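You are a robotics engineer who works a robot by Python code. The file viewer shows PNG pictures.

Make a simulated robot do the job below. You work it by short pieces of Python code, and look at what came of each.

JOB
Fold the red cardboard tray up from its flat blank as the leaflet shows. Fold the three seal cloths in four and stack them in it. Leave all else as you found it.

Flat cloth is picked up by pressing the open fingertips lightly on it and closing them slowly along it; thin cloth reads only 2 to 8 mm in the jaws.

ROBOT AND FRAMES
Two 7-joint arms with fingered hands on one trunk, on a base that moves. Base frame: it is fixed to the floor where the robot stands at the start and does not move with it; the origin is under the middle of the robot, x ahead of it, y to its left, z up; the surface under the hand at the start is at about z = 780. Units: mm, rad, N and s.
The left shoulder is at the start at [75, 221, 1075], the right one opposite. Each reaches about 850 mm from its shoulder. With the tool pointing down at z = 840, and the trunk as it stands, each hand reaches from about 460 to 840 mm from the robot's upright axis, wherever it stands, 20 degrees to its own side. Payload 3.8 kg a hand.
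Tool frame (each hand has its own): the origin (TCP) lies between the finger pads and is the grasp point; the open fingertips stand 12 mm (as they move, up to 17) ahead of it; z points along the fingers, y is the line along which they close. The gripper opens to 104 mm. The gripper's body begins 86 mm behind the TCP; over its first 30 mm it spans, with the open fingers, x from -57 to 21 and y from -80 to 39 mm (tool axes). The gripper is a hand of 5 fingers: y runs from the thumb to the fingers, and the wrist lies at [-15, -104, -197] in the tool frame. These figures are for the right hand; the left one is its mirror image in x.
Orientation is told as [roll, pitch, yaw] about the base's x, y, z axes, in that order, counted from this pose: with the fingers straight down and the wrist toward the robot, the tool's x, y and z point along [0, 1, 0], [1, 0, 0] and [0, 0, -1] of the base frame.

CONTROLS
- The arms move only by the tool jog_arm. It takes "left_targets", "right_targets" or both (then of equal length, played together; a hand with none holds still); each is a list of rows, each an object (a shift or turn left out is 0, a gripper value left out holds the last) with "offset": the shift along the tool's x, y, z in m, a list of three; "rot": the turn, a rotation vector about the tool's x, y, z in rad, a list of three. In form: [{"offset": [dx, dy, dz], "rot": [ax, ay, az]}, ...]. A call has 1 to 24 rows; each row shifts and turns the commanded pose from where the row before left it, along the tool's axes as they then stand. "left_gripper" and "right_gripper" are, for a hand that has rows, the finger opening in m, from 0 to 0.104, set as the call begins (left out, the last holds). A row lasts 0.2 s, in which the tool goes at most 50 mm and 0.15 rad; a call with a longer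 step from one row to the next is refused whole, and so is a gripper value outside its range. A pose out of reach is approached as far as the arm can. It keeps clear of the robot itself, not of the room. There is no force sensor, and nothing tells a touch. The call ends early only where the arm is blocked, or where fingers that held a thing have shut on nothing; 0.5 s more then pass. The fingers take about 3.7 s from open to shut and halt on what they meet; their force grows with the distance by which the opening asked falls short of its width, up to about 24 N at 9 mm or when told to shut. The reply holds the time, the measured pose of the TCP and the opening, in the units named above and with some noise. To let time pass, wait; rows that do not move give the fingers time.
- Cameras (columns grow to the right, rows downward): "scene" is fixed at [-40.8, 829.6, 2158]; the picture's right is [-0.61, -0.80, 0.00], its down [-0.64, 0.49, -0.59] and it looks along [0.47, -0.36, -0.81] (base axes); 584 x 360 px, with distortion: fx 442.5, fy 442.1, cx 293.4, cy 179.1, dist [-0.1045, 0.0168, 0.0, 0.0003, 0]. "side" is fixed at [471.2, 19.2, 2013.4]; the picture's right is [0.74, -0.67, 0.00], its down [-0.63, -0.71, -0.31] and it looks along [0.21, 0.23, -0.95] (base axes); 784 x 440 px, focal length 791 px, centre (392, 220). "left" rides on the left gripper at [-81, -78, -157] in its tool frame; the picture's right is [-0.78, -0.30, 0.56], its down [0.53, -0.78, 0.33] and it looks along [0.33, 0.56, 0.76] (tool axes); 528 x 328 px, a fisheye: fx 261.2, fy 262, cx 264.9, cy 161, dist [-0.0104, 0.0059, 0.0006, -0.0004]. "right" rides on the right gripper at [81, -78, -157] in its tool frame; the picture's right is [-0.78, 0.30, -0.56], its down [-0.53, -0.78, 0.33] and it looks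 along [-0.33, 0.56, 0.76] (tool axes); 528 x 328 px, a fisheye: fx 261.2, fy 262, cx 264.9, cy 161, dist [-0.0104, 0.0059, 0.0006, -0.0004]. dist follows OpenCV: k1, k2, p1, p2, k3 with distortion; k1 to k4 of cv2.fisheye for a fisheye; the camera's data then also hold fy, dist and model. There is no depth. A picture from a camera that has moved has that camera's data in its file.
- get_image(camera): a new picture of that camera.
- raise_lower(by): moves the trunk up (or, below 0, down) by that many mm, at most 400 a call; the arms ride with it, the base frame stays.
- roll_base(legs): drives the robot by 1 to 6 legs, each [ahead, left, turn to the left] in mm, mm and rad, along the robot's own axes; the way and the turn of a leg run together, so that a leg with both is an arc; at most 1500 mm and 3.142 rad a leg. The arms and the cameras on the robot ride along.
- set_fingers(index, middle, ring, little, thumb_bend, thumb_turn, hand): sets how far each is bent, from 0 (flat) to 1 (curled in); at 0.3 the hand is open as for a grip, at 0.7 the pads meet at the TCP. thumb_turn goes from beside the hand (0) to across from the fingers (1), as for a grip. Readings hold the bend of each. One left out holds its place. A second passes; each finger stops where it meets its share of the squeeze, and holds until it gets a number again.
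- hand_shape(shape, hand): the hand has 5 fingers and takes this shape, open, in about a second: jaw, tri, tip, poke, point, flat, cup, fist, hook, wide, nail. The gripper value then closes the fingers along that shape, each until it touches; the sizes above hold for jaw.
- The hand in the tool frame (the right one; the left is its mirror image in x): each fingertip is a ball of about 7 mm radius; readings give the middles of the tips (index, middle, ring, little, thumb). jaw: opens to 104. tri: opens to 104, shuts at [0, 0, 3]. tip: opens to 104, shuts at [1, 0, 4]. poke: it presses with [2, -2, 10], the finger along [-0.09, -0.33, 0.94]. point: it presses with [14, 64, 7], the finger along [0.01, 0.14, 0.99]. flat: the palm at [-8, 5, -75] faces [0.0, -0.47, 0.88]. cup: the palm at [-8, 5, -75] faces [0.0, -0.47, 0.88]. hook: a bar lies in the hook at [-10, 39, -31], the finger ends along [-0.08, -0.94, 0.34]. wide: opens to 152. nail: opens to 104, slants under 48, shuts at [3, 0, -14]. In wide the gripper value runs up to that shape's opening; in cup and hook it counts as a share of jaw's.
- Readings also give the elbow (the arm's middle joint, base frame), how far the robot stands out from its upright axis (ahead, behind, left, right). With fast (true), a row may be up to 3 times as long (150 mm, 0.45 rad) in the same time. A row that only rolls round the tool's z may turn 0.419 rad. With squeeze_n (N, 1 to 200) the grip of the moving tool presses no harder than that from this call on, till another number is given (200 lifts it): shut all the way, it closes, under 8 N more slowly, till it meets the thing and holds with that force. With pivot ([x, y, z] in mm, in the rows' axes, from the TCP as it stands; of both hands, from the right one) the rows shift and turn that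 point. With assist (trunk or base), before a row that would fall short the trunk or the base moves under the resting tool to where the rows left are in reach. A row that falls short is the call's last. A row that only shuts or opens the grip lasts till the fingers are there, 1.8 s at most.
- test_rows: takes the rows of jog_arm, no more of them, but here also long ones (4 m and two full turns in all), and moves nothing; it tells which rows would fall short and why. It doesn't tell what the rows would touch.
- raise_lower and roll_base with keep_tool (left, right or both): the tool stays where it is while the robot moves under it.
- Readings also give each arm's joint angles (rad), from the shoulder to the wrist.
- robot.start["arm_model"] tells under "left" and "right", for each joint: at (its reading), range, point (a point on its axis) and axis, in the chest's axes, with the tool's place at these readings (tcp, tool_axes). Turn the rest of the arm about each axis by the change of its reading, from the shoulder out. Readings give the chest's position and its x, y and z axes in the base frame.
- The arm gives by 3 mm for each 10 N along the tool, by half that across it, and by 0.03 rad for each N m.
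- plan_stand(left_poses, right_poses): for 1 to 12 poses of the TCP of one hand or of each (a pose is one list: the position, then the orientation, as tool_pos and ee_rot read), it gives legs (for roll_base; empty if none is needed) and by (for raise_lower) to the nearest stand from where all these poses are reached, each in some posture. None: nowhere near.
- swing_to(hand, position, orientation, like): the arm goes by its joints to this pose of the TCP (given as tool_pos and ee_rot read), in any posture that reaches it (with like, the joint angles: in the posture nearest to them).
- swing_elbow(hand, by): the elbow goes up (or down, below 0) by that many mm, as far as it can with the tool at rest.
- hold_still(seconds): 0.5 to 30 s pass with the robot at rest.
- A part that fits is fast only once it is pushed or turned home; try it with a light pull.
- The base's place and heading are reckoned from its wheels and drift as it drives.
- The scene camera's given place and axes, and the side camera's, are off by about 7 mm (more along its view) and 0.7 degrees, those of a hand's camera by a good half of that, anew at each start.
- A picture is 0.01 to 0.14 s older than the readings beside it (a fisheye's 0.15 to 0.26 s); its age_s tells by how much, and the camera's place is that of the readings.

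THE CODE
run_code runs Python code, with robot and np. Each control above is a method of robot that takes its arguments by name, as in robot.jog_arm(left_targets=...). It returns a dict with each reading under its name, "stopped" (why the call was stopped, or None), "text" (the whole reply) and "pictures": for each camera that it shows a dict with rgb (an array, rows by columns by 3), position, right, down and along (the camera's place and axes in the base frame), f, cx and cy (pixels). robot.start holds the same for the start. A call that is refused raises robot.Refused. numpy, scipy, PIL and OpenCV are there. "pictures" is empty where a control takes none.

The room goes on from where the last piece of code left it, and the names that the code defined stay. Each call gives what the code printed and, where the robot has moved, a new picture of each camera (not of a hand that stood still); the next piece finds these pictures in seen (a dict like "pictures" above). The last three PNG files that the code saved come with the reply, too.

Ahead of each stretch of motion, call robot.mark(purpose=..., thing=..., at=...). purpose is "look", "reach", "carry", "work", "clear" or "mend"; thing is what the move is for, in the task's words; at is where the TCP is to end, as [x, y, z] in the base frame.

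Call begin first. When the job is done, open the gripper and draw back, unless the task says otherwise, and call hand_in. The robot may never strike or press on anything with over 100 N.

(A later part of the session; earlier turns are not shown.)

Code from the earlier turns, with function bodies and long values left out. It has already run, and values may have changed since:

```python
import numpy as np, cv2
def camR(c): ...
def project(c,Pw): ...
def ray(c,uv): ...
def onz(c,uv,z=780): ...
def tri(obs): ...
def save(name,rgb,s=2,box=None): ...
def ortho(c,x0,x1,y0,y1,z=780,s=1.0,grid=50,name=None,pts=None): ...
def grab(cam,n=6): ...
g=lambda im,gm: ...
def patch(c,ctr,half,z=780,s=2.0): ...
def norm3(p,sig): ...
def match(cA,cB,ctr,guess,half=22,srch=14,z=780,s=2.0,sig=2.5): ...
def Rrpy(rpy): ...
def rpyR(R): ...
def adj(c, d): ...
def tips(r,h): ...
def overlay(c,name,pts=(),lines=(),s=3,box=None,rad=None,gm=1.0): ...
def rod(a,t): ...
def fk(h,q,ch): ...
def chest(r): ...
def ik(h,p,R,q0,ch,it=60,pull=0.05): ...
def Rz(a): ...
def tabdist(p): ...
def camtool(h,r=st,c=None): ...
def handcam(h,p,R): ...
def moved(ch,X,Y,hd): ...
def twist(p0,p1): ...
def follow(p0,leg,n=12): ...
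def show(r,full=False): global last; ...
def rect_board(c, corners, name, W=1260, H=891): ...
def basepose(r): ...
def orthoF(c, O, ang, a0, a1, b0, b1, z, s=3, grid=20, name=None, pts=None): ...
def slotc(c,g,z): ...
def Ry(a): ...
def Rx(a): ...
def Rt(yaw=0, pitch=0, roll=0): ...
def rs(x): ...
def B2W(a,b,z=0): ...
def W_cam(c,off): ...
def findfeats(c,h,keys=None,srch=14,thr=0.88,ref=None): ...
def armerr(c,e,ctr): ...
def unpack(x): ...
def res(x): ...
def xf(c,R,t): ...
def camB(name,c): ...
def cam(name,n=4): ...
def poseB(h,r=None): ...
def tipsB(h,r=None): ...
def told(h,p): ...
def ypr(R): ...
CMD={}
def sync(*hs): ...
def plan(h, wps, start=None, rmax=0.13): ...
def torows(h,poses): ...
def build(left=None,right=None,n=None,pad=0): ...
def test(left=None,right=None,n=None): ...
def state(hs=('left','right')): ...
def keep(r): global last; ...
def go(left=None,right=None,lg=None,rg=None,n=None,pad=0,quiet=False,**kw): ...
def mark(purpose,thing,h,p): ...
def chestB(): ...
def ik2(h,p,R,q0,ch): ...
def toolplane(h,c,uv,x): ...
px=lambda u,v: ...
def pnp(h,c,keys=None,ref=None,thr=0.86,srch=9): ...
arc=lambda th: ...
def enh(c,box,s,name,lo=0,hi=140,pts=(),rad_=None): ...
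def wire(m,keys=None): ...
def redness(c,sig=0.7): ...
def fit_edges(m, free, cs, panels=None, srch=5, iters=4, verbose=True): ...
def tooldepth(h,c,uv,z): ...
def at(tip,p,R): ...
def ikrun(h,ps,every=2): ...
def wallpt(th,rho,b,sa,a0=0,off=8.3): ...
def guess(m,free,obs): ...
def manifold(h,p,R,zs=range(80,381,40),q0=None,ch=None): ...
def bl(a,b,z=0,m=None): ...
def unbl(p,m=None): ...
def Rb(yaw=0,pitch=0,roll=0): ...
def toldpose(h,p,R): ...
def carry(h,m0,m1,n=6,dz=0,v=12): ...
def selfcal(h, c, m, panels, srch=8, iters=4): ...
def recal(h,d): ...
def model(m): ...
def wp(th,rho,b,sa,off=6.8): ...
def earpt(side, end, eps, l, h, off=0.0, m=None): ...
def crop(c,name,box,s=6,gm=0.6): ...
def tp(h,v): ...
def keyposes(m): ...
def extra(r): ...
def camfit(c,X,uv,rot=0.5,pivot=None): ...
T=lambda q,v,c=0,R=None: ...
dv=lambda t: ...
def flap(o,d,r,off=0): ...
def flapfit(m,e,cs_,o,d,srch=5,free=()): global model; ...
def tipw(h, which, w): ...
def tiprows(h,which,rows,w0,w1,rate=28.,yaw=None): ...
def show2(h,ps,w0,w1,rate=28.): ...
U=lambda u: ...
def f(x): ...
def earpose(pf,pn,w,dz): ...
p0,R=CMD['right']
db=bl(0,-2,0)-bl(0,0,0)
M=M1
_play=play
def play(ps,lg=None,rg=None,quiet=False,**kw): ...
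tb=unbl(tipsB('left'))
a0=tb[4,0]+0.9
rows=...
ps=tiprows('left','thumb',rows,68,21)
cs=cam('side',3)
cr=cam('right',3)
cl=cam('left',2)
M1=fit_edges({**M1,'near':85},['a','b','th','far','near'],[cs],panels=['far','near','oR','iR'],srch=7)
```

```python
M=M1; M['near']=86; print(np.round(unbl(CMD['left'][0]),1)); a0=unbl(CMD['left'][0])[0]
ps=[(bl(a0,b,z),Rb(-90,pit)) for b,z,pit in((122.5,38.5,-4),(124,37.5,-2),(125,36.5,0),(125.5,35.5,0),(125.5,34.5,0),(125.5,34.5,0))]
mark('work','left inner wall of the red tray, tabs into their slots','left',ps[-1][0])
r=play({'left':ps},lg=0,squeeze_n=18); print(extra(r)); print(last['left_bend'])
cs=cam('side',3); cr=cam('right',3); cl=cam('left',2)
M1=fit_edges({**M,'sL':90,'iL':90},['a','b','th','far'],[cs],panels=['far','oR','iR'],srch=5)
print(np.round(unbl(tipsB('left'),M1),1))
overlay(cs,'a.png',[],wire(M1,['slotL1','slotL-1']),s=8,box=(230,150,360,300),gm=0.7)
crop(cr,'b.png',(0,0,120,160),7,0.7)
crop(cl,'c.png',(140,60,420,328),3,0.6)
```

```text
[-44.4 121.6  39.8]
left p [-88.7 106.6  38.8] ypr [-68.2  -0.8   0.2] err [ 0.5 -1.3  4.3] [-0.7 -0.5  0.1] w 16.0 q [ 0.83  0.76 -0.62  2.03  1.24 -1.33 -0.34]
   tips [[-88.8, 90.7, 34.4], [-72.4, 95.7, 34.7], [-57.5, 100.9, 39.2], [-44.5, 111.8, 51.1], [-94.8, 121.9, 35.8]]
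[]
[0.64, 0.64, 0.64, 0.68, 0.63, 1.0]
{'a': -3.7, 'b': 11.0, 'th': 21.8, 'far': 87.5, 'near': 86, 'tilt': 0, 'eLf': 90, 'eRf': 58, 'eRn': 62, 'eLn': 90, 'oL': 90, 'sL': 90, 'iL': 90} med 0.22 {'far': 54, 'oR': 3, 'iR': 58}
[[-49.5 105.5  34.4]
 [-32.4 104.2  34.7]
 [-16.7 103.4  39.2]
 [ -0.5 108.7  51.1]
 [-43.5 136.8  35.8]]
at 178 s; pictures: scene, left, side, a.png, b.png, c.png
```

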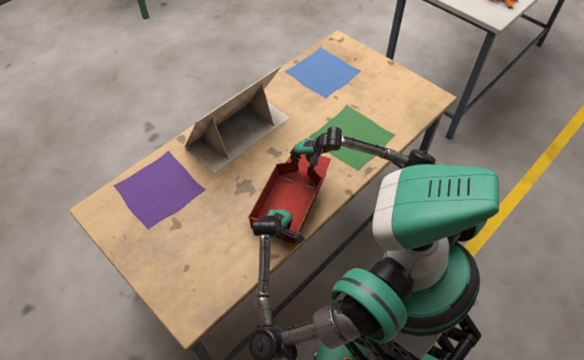

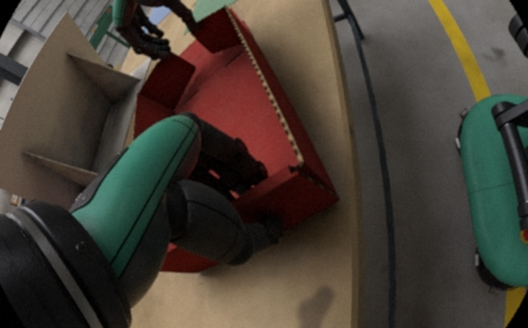

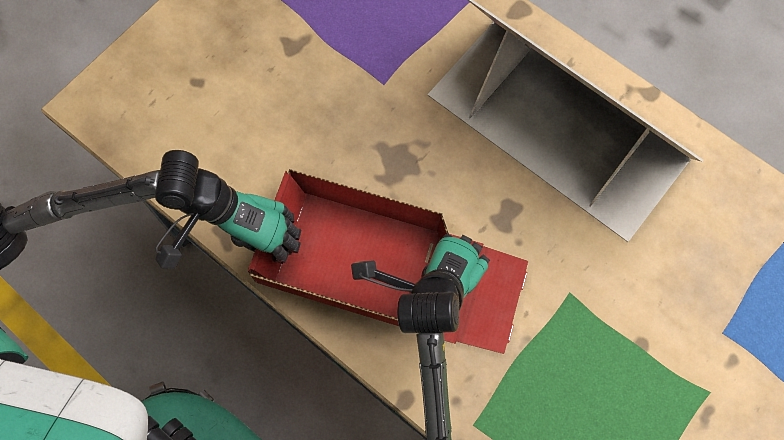

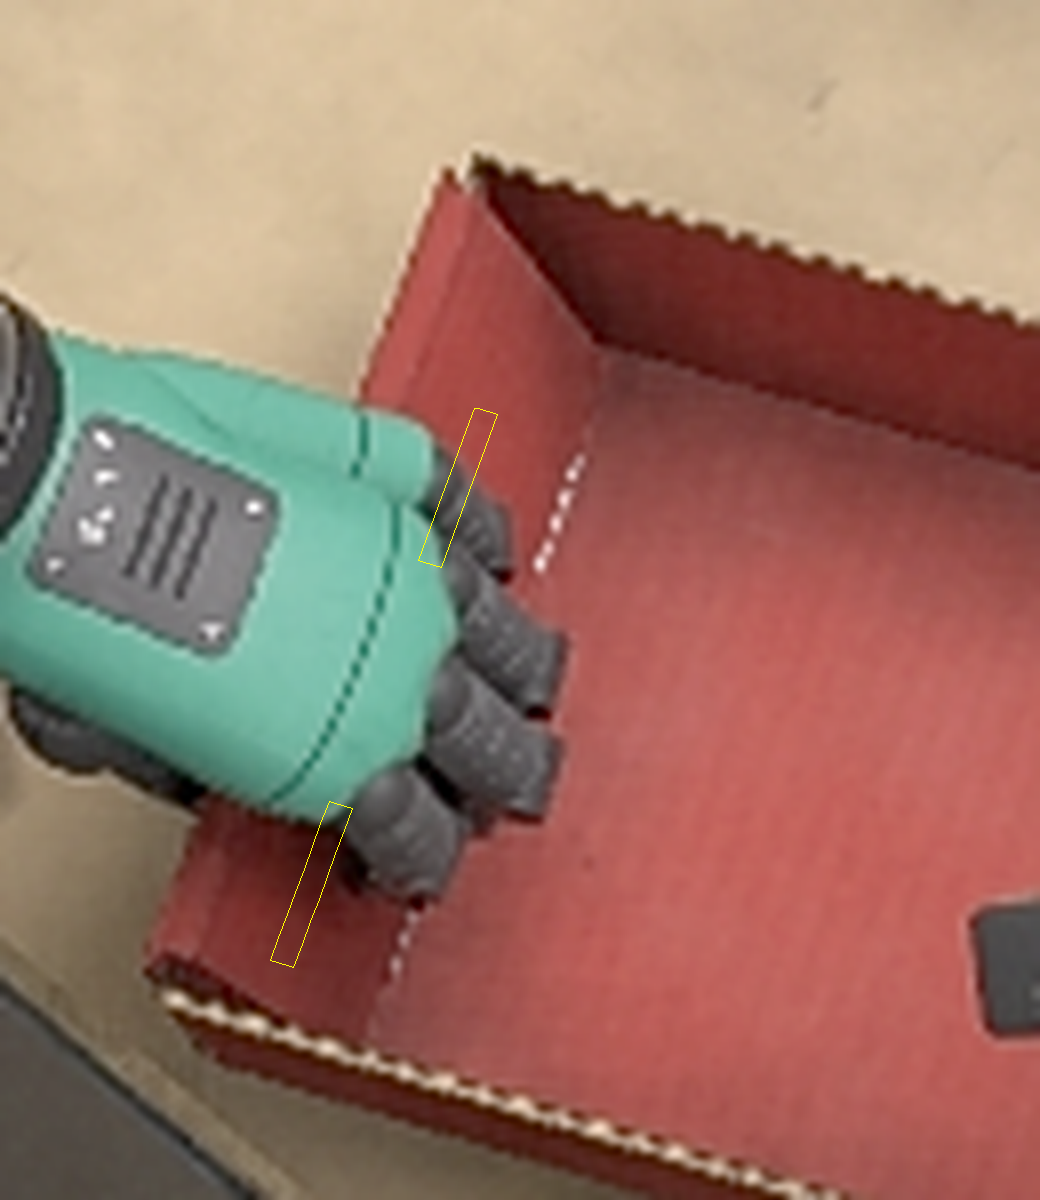

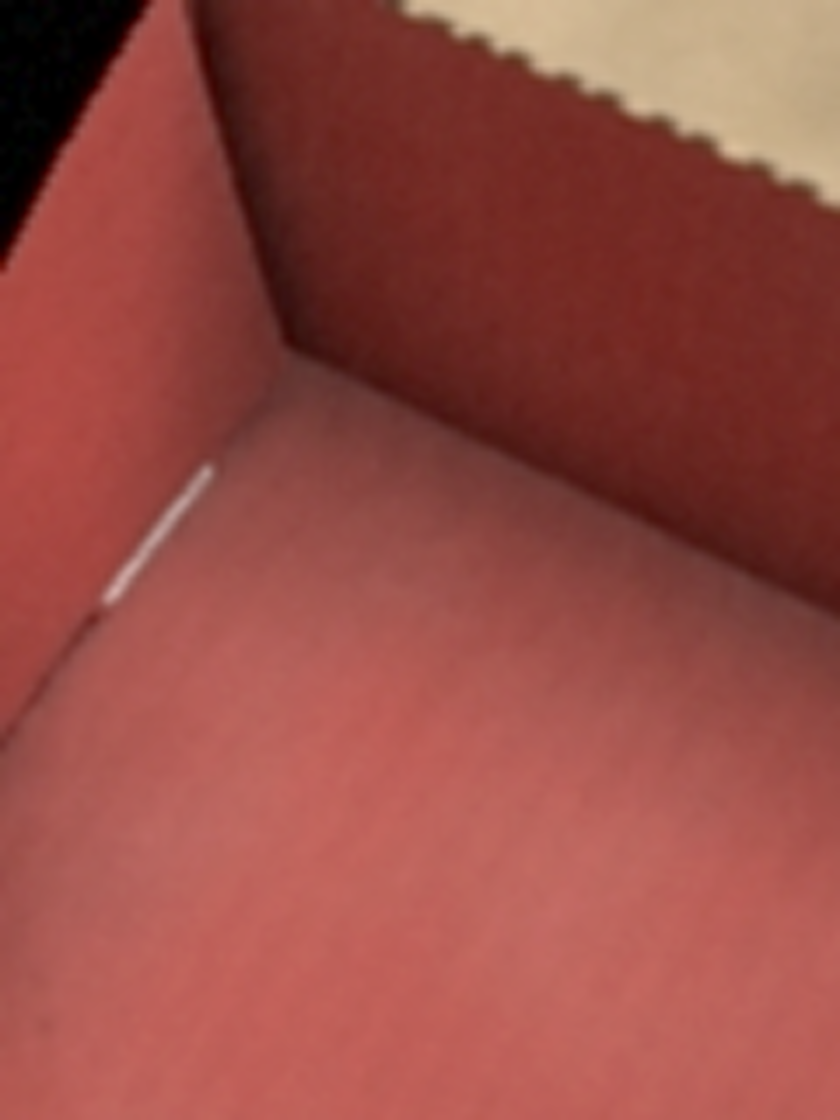

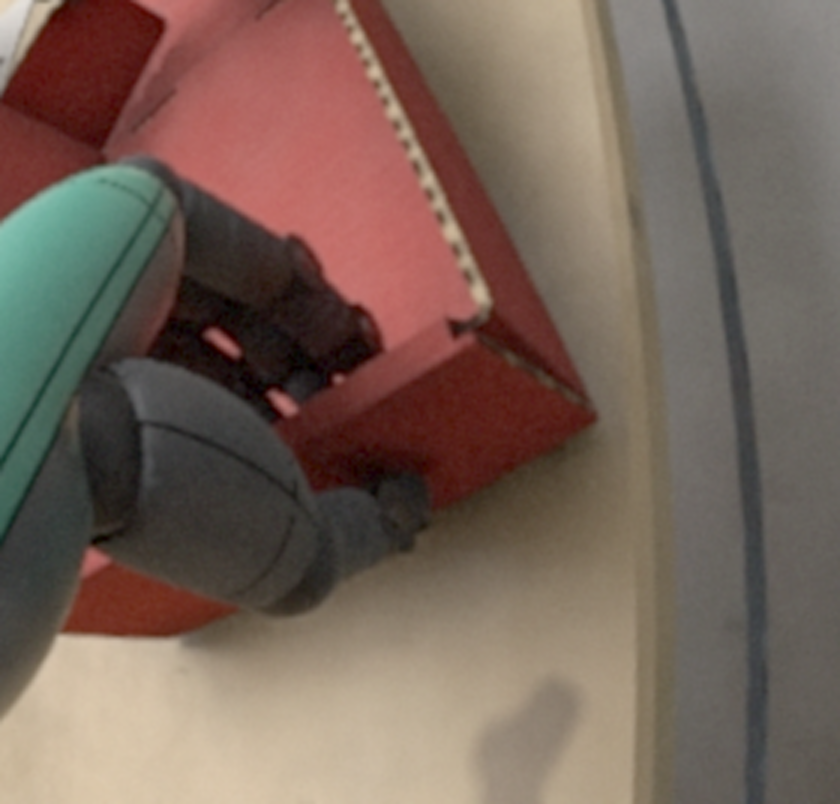

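```python
M=M1
ps=[(bl(a0,b,z),Rb(-90,pit)) for b,z,pit in((125,38,0),(125,40,0),(125.5,41,0),(125.5,41,0),(125.5,41,0))]
r=play({'left':ps},lg=0,squeeze_n=200); print(extra(r)); print(last['left_bend'])
cs=cam('side',2); cr=cam('right',2); cl=cam('left',2)
M1=fit_edges(M,['a','b','th','far'],[cs],panels=['far','oR','iR'],srch=5)
print(np.round(unbl(tipsB('left'),M1),1))
overlay(cs,'a.png',[],wire(M1,['slotL1','slotL-1']),s=8,box=(230,150,360,300),gm=0.7)
crop(cr,'b.png',(0,0,120,160),5,0.7)
crop(cl,'c.png',(140,60,420,328),3,0.6)
```

```text
left p [-92.2 111.8  41.9] ypr [-68.3  -0.3  -0.1] err [-0.8  0.7  0.9] [-0.3  0.  -0.1] w 14.6 q [ 0.82  0.78 -0.61  2.05  1.26 -1.35 -0.33]
   tips [[-91.3, 96.4, 38.0], [-76.0, 100.9, 37.6], [-59.4, 108.2, 42.0], [-47.9, 116.8, 53.9], [-97.6, 125.6, 40.1]]
[]
[0.64, 0.64, 0.64, 0.68, 0.63, 1.0]
{'a': -5.3, 'b': 17.6, 'th': 22.0, 'far': 87.7, 'near': 86, 'tilt': 0, 'eLf': 90, 'eRf': 58, 'eRn': 62, 'eLn': 90, 'oL': 90, 'sL': 90, 'iL': 90} med 0.26 {'far': 55, 'oR': 3, 'iR': 61}
[[-50.2 105.3  38. ]
 [-34.3 103.7  37.6]
 [-16.2 104.3  42. ]
 [ -2.3 107.9  53.9]
 [-45.1 134.7  40.1]]
at 180 s; pictures: scene, left, side, a.png, b.png, c.png
```

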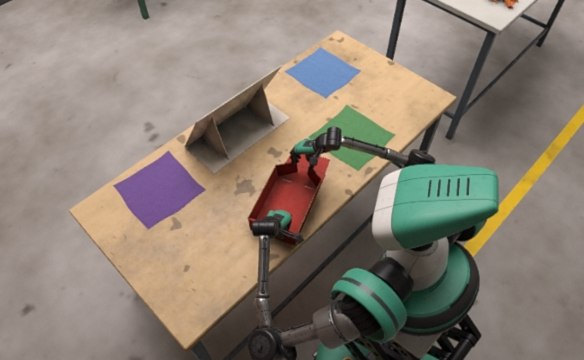

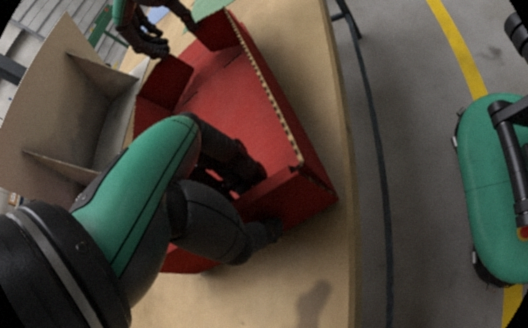

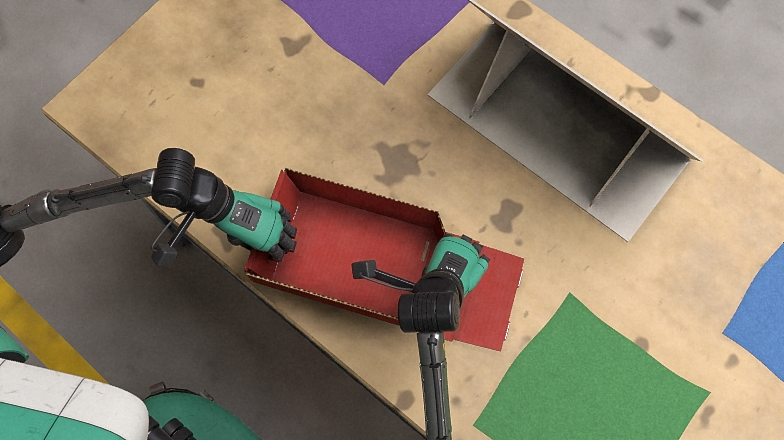

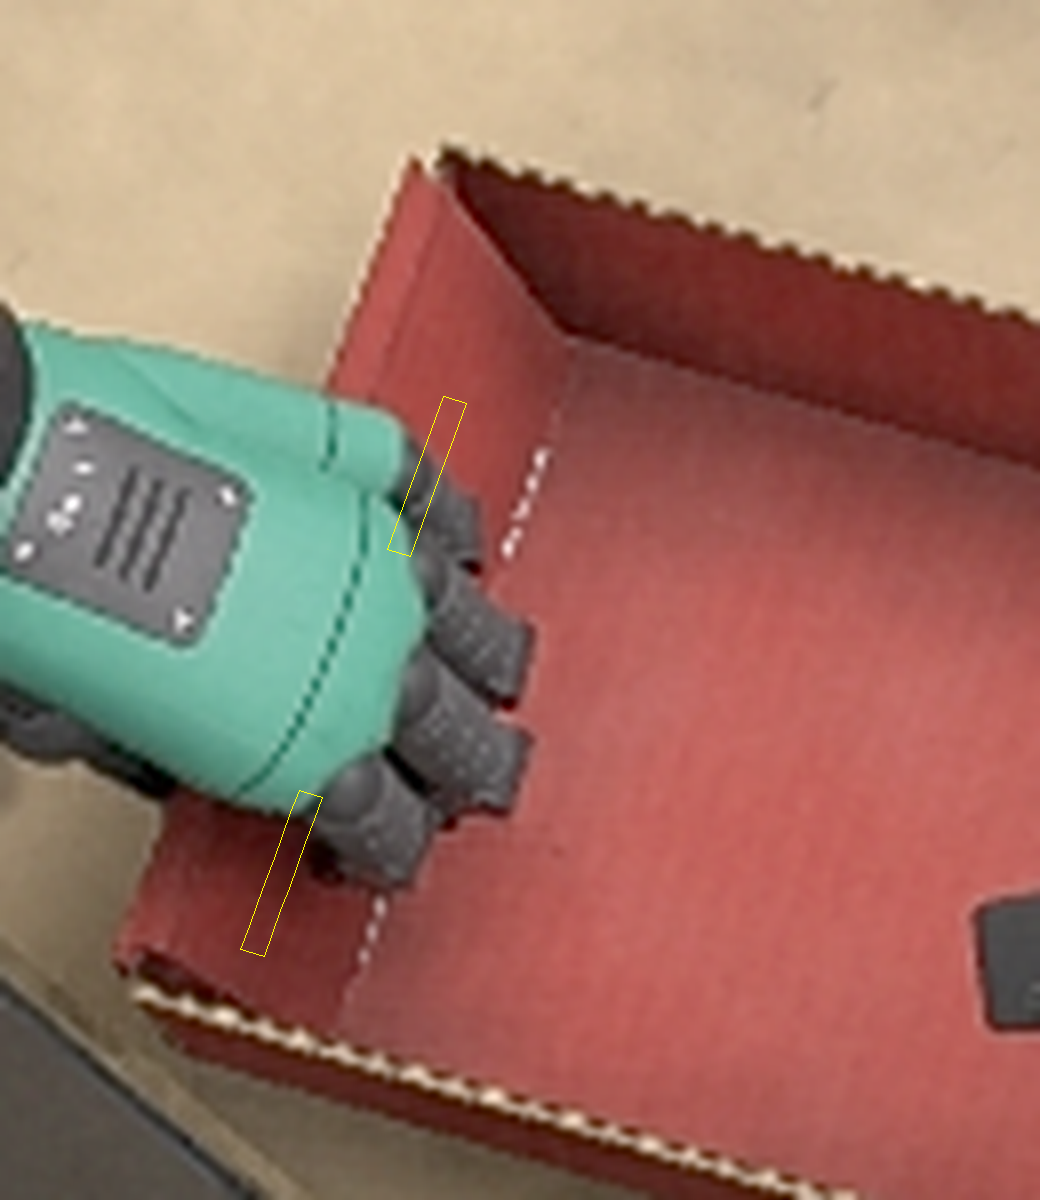

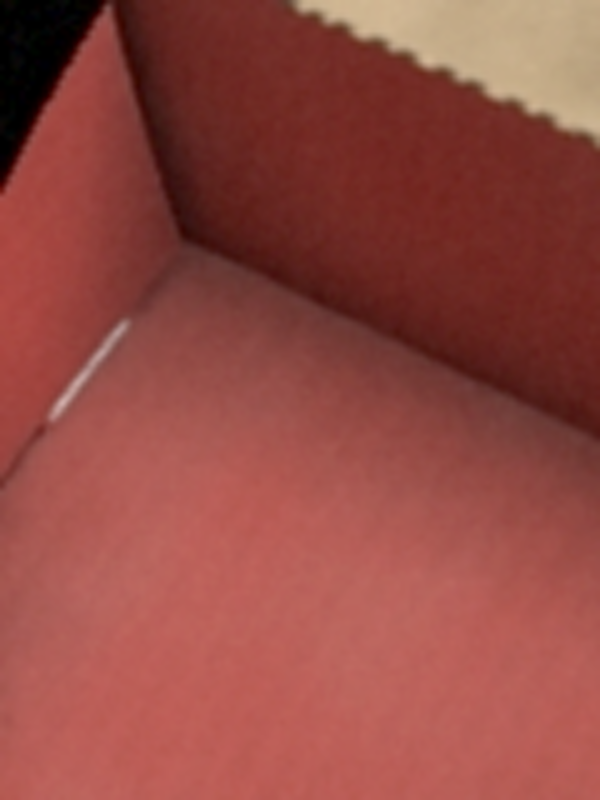

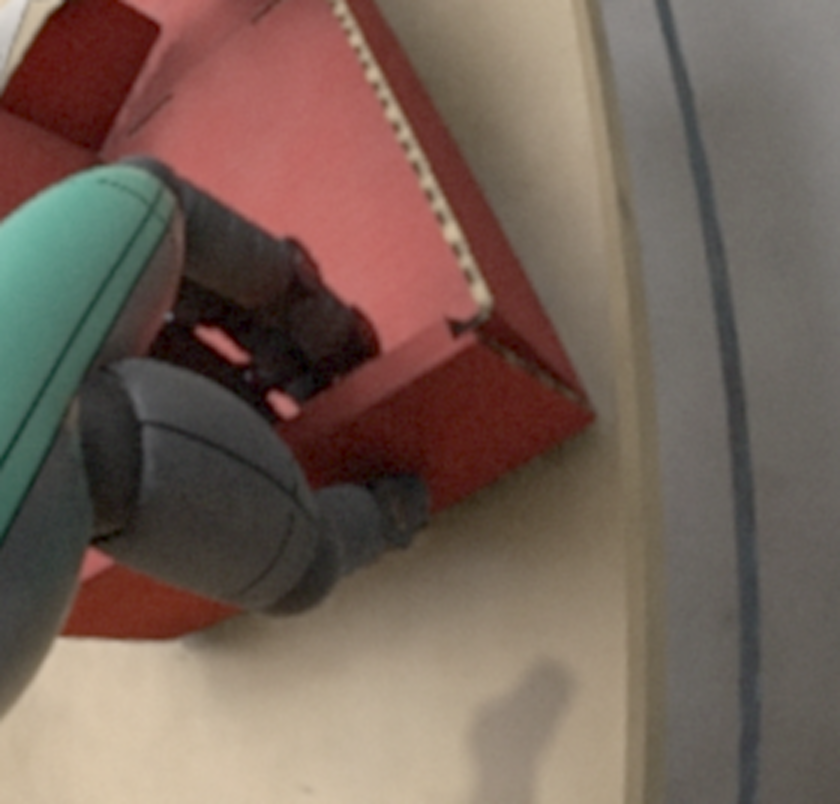

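```python
M=M1; tb=unbl(tipsB('left')); a0=unbl(CMD['left'][0])[0]; print(np.round(tb,1),a0)
rows=[((a0,b,z),pit) for b,z,pit in((135.5,38,1),(136,35,4),(136,30,7),(136,25,9),(136,22,10))]
ps=tiprows('left','thumb',rows,15,28); show2('left',ps,15,28)
mark('work','left inner wall of the red tray, tabs into their slots','left',ps[-1][0])
r=play({'left':ps},lg=28); print(np.round(unbl(tipsB('left')),1))
c0=cam('right',1)
rows=[((a0,135,22.5),10)]*5
ps=tiprows('left','thumb',rows,28,8); show2('left',ps,28,8)
r=play({'left':ps+[ps[-1]]},lg=0); print(r['text'] if extra(r) else ''); print(last['left_bend'])
cs=cam('side',2); cr=cam('right',2); cl=cam('left',2)
M1=fit_edges(M,['a','b','th','far'],[cs],panels=['far','oR','iR'],srch=5)
print(np.round(unbl(tipsB('left'),M1),1))
overlay(cs,'a.png',[],wire(M1,['slotL1','slotL-1']),s=8,box=(230,150,360,300),gm=0.7)
crop(cr,'b.png',(0,0,120,160),5,0.7)
crop(cl,'c.png',(140,60,420,328),3,0.6)
```

```text
[[-50.2 105.3  38. ]
 [-34.3 103.7  37.6]
 [-16.2 104.3  42. ]
 [ -2.3 107.9  53.9]
 [-45.1 134.7  40.1]] -44.764784242475685
0 w 21 thumb [-45. 135.  38.] index [-51. 100.  36.]
1 w 26 thumb [-45. 136.  35.] index [-51.  96.  31.]
2 w 28 thumb [-45. 136.  30.] index [-51.  94.  24.]
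3 w 28 thumb [-45. 136.  25.] index [-51.  94.  17.]
4 w 28 thumb [-45. 136.  22.] index [-51.  95.  14.]
left p [-90.  107.2  22. ] ypr [-68.    9.8   0.1] err [-0.4  0.7  0.9] [-0.1 -0.2 -0.1] w 30.9 q [ 0.93  0.69 -0.74  1.97  1.15 -1.49 -0.26]
   tips [[-87.7, 85.5, 14.0], [-71.8, 91.1, 13.2], [-57.2, 99.1, 18.5], [-41.2, 102.2, 29.8], [-97.7, 128.3, 22.8]]
[[-50.9  93.8  14. ]
 [-34.1  93.   13.2]
 [-17.5  95.1  18.5]
 [ -1.5  91.9  29.8]
 [-44.2 137.3  22.8]]
0 w 22 thumb [-45. 135.  22.] index [-51.  99.  15.]
1 w 17 thumb [-45. 135.  22.] index [-51. 104.  16.]
2 w 11 thumb [-45. 135.  22.] index [-51. 110.  17.]
3 w 8 thumb [-45. 135.  22.] index [-51. 113.  18.]
4 w 8 thumb [-45. 135.  22.] index [-51. 113.  18.]
left p [-93.1 115.1  23.9] ypr [-68.    9.7   0.1] err [-0.3  0.5  0.5] [-0.2 -0.2 -0.1] w 13.6 q [ 0.92  0.71 -0.72  1.98  1.17 -1.48 -0.27]
   tips [[-94.3, 102.7, 17.5], [-78.1, 107.8, 19.7], [-63.6, 113.4, 23.1], [-47.9, 118.5, 33.6], [-95.9, 121.3, 25.3]]

[0.66, 0.67, 0.67, 0.68, 0.66, 1.0]
{'a': -1.3, 'b': 15.0, 'th': 23.0, 'far': 87.2, 'near': 86, 'tilt': 0, 'eLf': 90, 'eRf': 58, 'eRn': 62, 'eLn': 90, 'oL': 90, 'sL': 90, 'iL': 90} med 0.27 {'far': 54, 'oR': 4, 'iR': 58}
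[[-51.3 117.1  17.5]
 [-34.4 115.4  19.7]
 [-18.8 114.9  23.1]
 [ -2.4 113.4  33.6]
 [-45.4 134.8  25.3]]
at 183 s; pictures: scene, left, side, a.png, b.png, c.png
```

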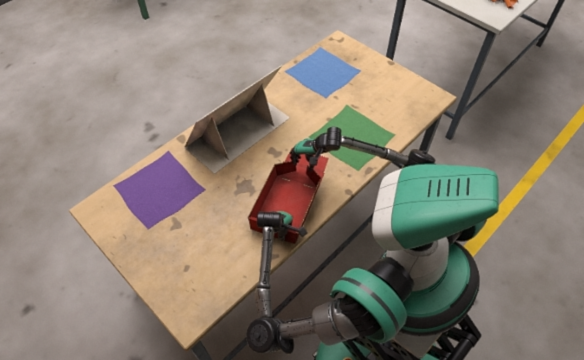

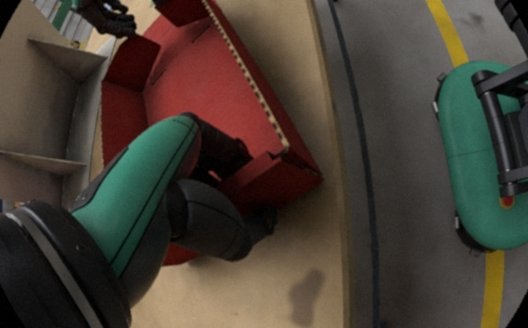

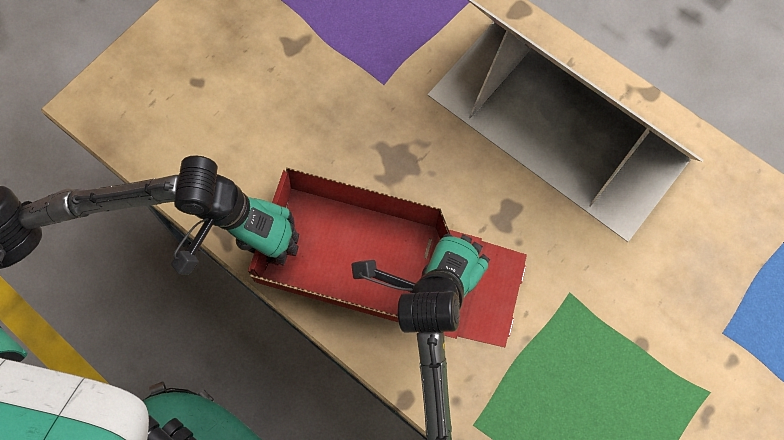

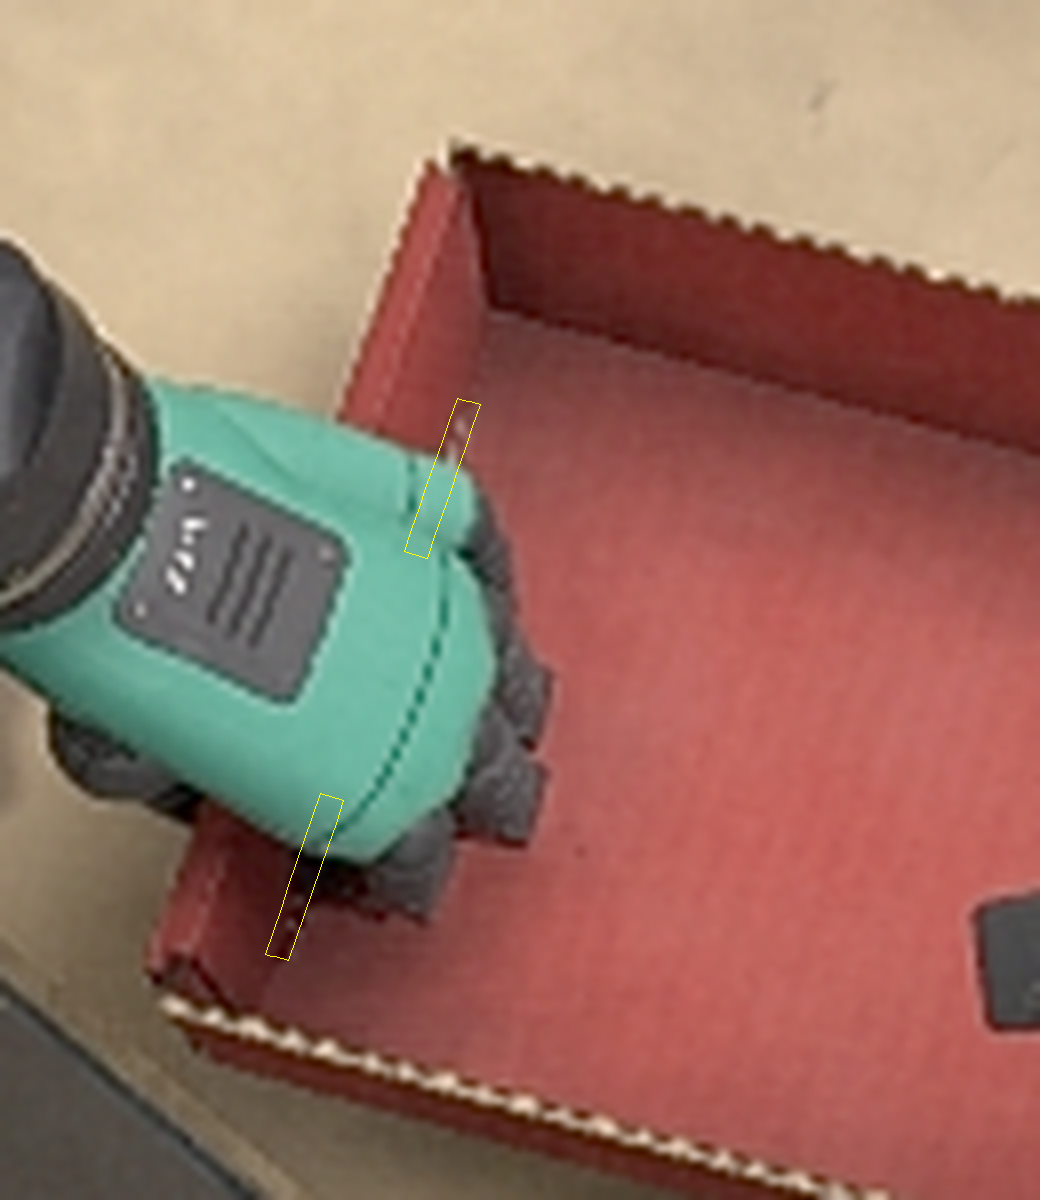

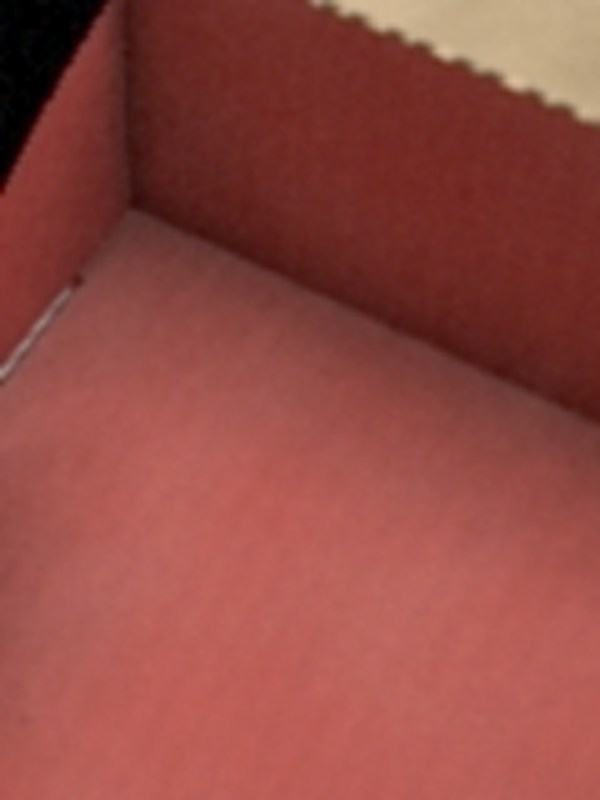

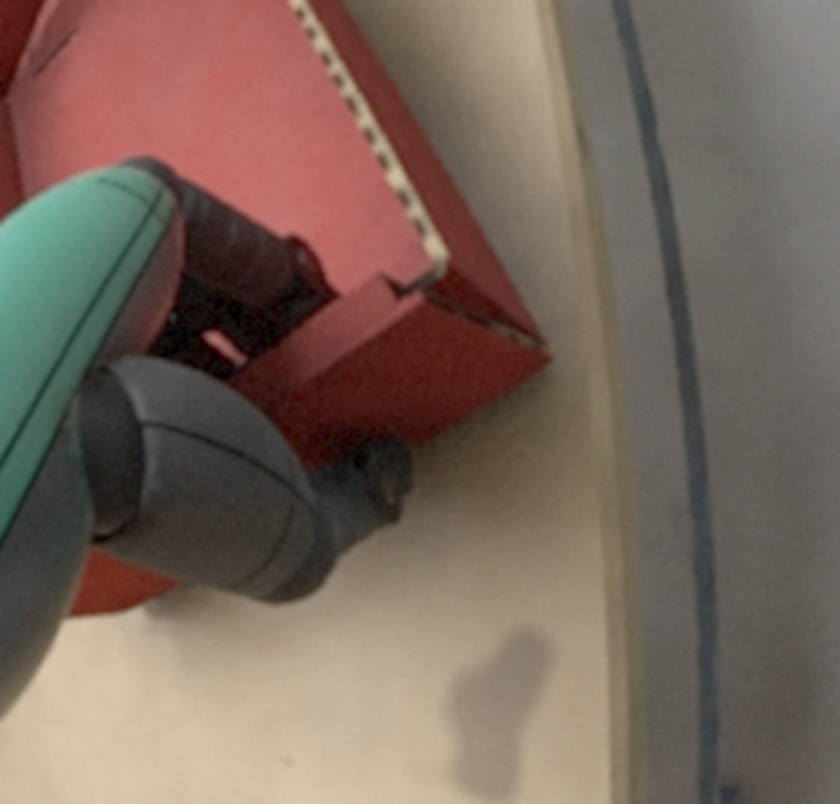

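```python
p0,R0_=CMD['left']; Mh=dict(M)
ps=[(p0+[0,0,dz],Rt(Mh['th']-90,pit)) for dz,pit in((-2.5,11),(-5,12),(-7.5,13),(-9,14),(-9,14))]
r=play({'left':ps}); print(r['text']); 
cs=cam('side',2); cr=cam('right',3); cl=cam('left',2)
overlay(cs,'a.png',[],wire(M1,['slotL1','slotL-1']),s=8,box=(230,150,360,300),gm=0.7)
crop(cr,'b.png',(0,0,80,120),8,0.7)
crop(cl,'c.png',(140,60,420,328),3,0.6)
```

```text
left p [-92.2 114.6  19.7] ypr [-68.   13.5   0.3] err [ 0.6 -0.   5.3] [-0.3 -0.5 -0.1] w 11.6 q [ 0.96  0.68 -0.77  1.95  1.13 -1.54 -0.26]
   tips [[-94.9, 102.5, 13.4], [-78.1, 109.3, 15.5], [-63.3, 114.5, 18.4], [-48.2, 118.9, 29.4], [-95.8, 121.3, 20.4]]
clock: 184.3
left_tool_pos: [576.4, 389.2, 799.1]
left_ee_rot: [0.006, 0.236, -1.009]
left_gripper_width: 11.6
left_shape: jaw
left_bend: [0.68, 0.68, 0.68, 0.69, 0.66, 1.0]
left_fingertips: [[-7.1, 11.4, 3.7], [11.1, 10.9, 1.8], [26.8, 10.9, -1.1], [42.5, 9.8, -12.1], [-0.8, -7.5, 1.1]]
left_joint angles: [0.962, 0.679, -0.768, 1.951, 1.134, -1.543, -0.255]
left_elbow: [311.9, 635.0, 911.0]
right_tool_pos: [761.6, 173.2, 856.4]
right_ee_rot: [0.0, -0.002, 0.391]
right_gripper_width: 43.9
right_shape: wide
right_bend: [0.52, 0.53, 0.53, 0.53, 0.53, 1.0]
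right_fingertips: [[5.2, 29.9, 3.5], [-10.6, 29.4, 4.0], [-27.5, 29.3, -0.5], [-43.0, 32.4, -12.3], [0.9, -30.8, 2.6]]
right_joint angles: [1.126, 0.634, -0.759, 1.74, 0.738, -1.414, 0.517]
right_elbow: [471.0, -115.0, 938.2]
left joints allow a turn about the tool's z of: [2.793, -1.396]
trunk travel left (down, up): [-161.0, 295.0]
robot x, y, heading: [127.5, 206.8, 0.171]
stands out: [680.0, 380.0, 470.0, 460.0]
chest position: [164.6, 215.2, 1084.2]
chest axes: [[0.9601, 0.1651, -0.2256], [-0.1694, 0.9855, 0.0003], [0.2223, 0.0379, 0.9742]]
at 184 s; pictures: scene, left, side, a.png, b.png, c.png
```

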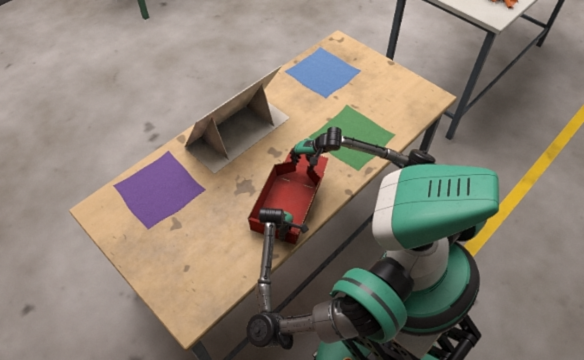

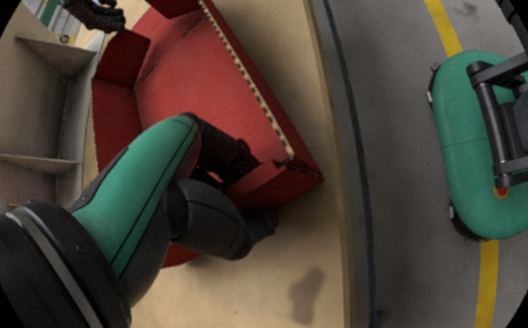

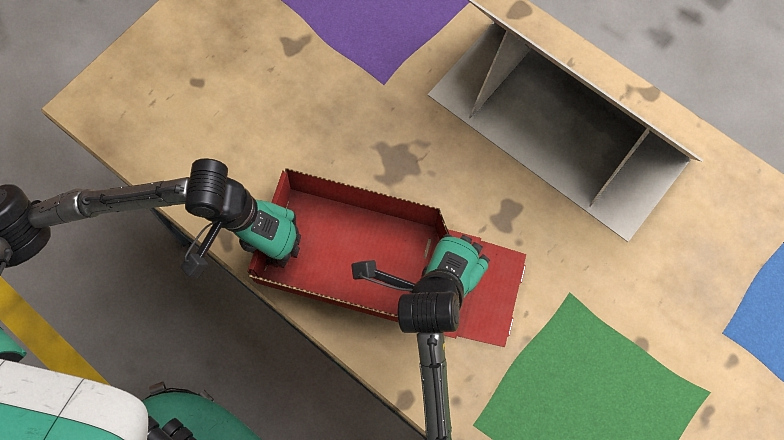

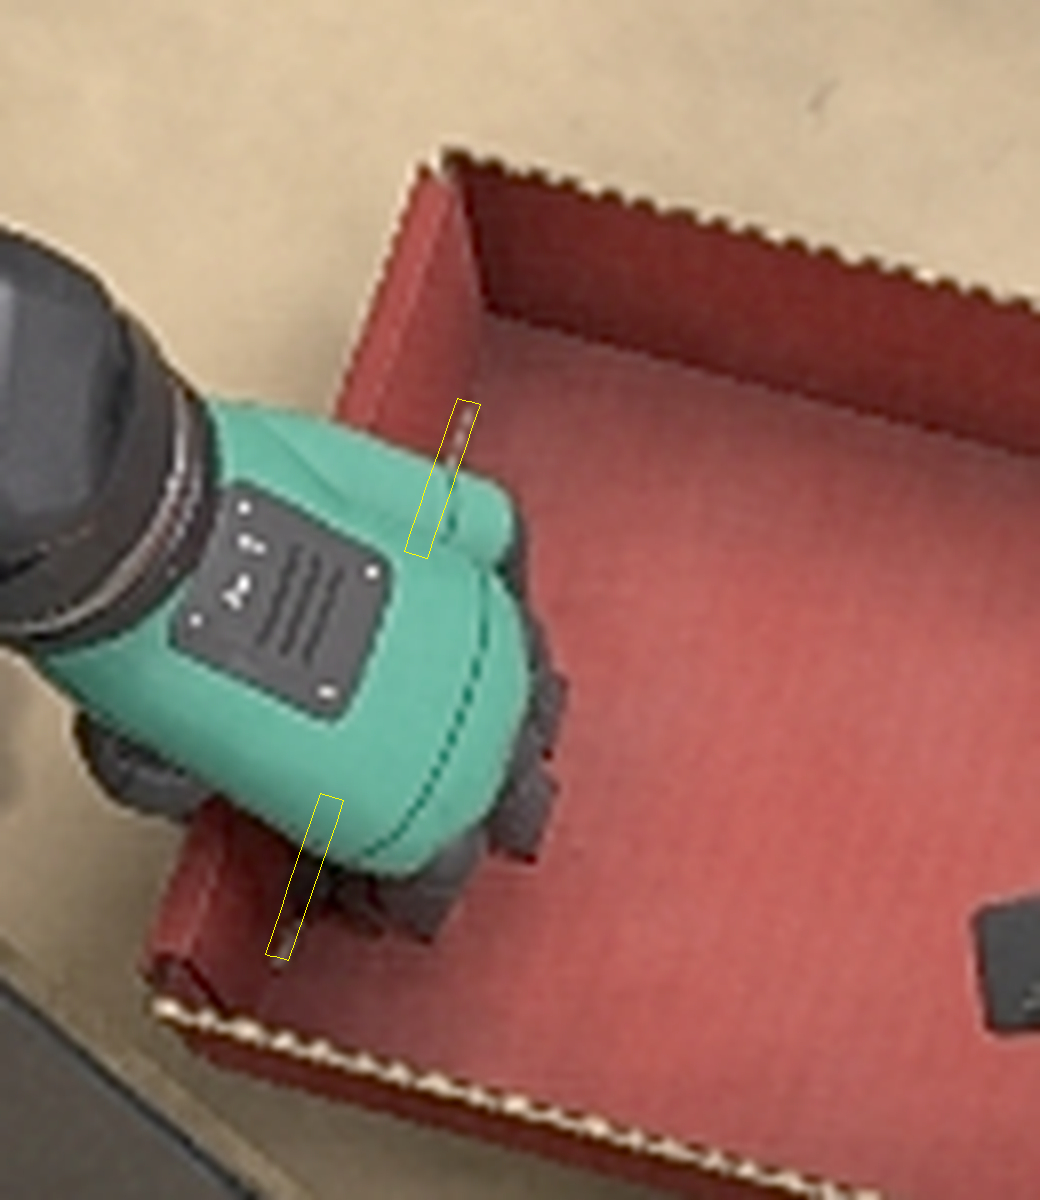

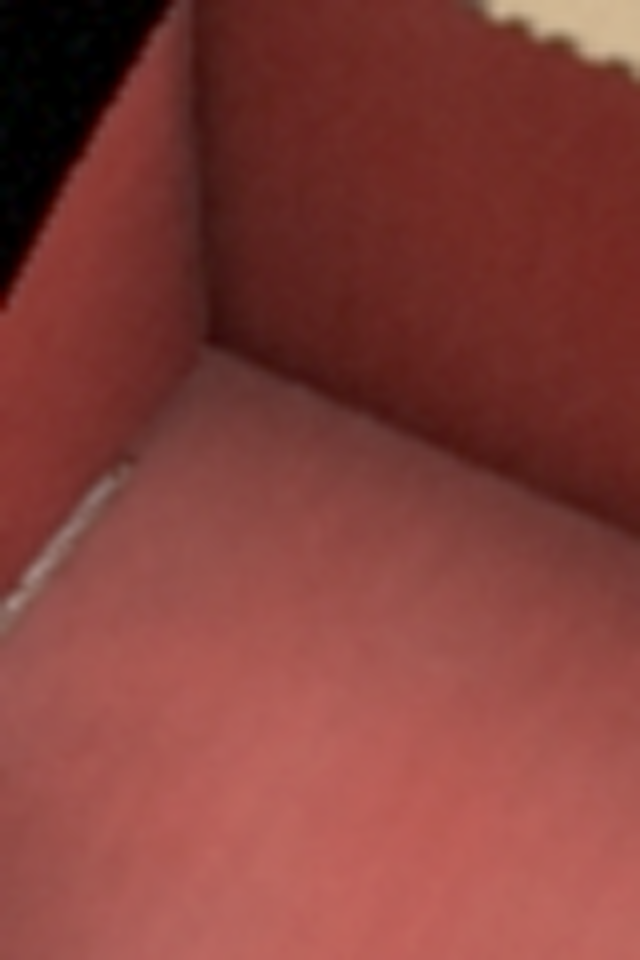

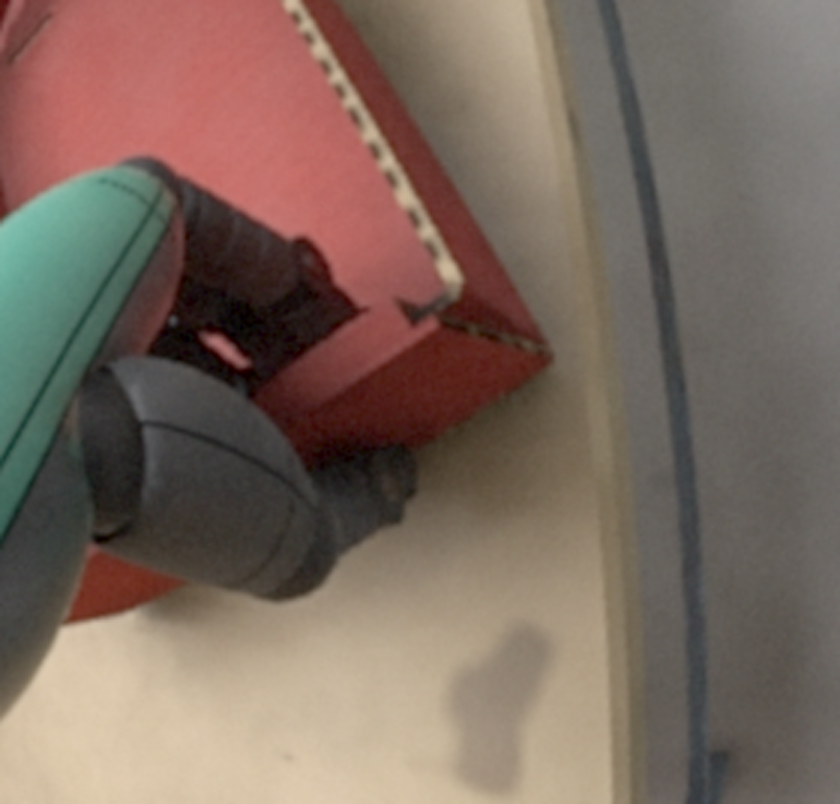

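```python
M=fit_edges(M1,['a','b','th','far'],[cs],panels=['far','oR','iR'],srch=4); M['near']=86
cr=cam('right',2); d=selfcal('right',cr,M,['oR','iR','far'],srch=4)
print(np.round(unbl(tipsB('right')),1),np.round(unbl(CMD['right'][0]),1),ypr(CMD['right'][1])[0]-M['th'])
overlay(cr,'b.png',tipsB('right'),wire(M,['eRf','eRn','far','near','slotR1','slotR-1']),s=2,gm=0.6)
R=Rb(-3,0)
WA=[(bl(3,-153,94),Rb(-7,0),10,6),(bl(1,-186,92),R,18,12),(bl(0,-186,44),R,20,12),(bl(0,-98,42),R,17)]
ps=build(right=WA); show2('right',ps['right'],44,84)
```

```text
{'a': -2.5, 'b': 15.4, 'th': 23.3, 'far': 86.9, 'near': 86, 'tilt': 0, 'eLf': 90, 'eRf': 58, 'eRn': 62, 'eLn': 90, 'oL': 90, 'sL': 90, 'iL': 90} med 0.22 {'far': 53, 'oR': 8, 'iR': 55}
right true minus told [-1.   1.1 -0. ] turn 0.01
[[  18.7 -155.1   73.8]
 [  15.2 -170.5   73.3]
 [  11.8 -187.    77.8]
 [  11.8 -202.8   89.6]
 [ -41.7 -147.5   74.6]] [ -11.7 -154.3   77.7] -11.151644072447388
0 w 50 thumb [ -37. -148.   82.] index [  26. -153.   81.]
1 w 55 thumb [ -34. -149.   89.] index [  36. -152.   88.]
2 w 61 thumb [ -36. -162.   91.] index [  40. -163.   90.]
3 w 66 thumb [ -41. -179.   88.] index [  42. -178.   87.]
4 w 72 thumb [ -45. -184.   74.] index [  45. -183.   72.]
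5 w 78 thumb [ -48. -183.   55.] index [  48. -183.   53.]
6 w 83 thumb [ -52. -177.   43.] index [  51. -176.   41.]
7 w 84 thumb [ -52. -161.   42.] index [  52. -161.   40.]
8 w 84 thumb [ -52. -145.   41.] index [  52. -144.   40.]
9 w 84 thumb [ -52. -128.   41.] index [  52. -128.   39.]
10 w 84 thumb [ -52. -112.   41.] index [  52. -111.   39.]
11 w 84 thumb [-52. -95.  40.] index [ 52. -95.  39.]
at 184 s; pictures: b.png
```

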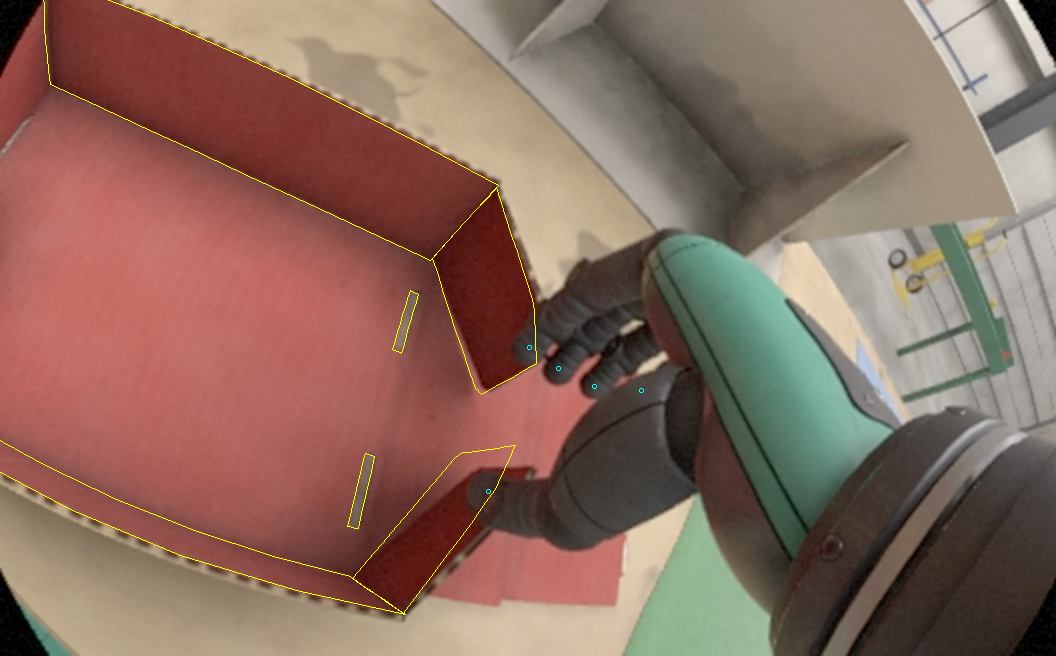

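```python
mark('work','right ears of the red tray','right',WA[-1][0])
play({'right':ps['right']+[ps['right'][-1]]},rg=84); state(['left'])
cs=cam('side',2); cr=cam('right',3)
M1=fit_edges({**M,'eRf':138,'eRn':138},['a','b','th','far'],[cs],panels=['far','oR','iR'],srch=4)
print(np.round(unbl(tipsB('right'),M1),1))
overlay(cr,'b.png',tipsB('right'),wire(M1,['eRf','eRn','far','near','slotR1','slotR-1']),s=2,gm=0.6)
crop(cr,'c.png',(0,20,160,220),5,0.7)
```

```text
right p [ 35.8 -74.7  41.7] ypr [20.2  0.1  0. ] err [-0.5 -0.1 -0.3] [-0.   0.1 -0.1] w 83.6 q [ 1.08  0.54 -0.81  1.72  0.7  -1.35  0.46]
   tips [[78.1, -54.0, 37.3], [84.0, -68.5, 37.4], [91.9, -82.8, 42.1], [93.8, -98.1, 55.5], [-6.2, -92.1, 37.8]]
left p [-93.3 114.3  19.4] ypr [-68.1  13.6   0.2] err [-0.5 -0.3  5. ] [-0.3 -0.3 -0.1] w 10.2 q [ 0.96  0.68 -0.77  1.95  1.14 -1.54 -0.26]
   tips [[-93.4, 103.5, 12.9], [-79.2, 109.0, 15.1], [-63.6, 114.0, 19.1], [-49.2, 118.6, 29.0], [-96.4, 122.0, 19.8]]
{'a': -2.5, 'b': 15.5, 'th': 23.3, 'far': 86.7, 'near': 86, 'tilt': 0, 'eLf': 90, 'eRf': 138, 'eRn': 138, 'eLn': 90, 'oL': 90, 'sL': 90, 'iL': 90} med 0.2 {'far': 54, 'oR': 25, 'iR': 50}
[[  46.5  -95.7   37.3]
 [  46.3 -111.4   37.4]
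 [  47.8 -127.6   42.1]
 [  43.5 -142.5   55.5]
 [ -45.9  -97.4   37.8]]
at 187 s; pictures: scene, right, side, b.png, c.png
```

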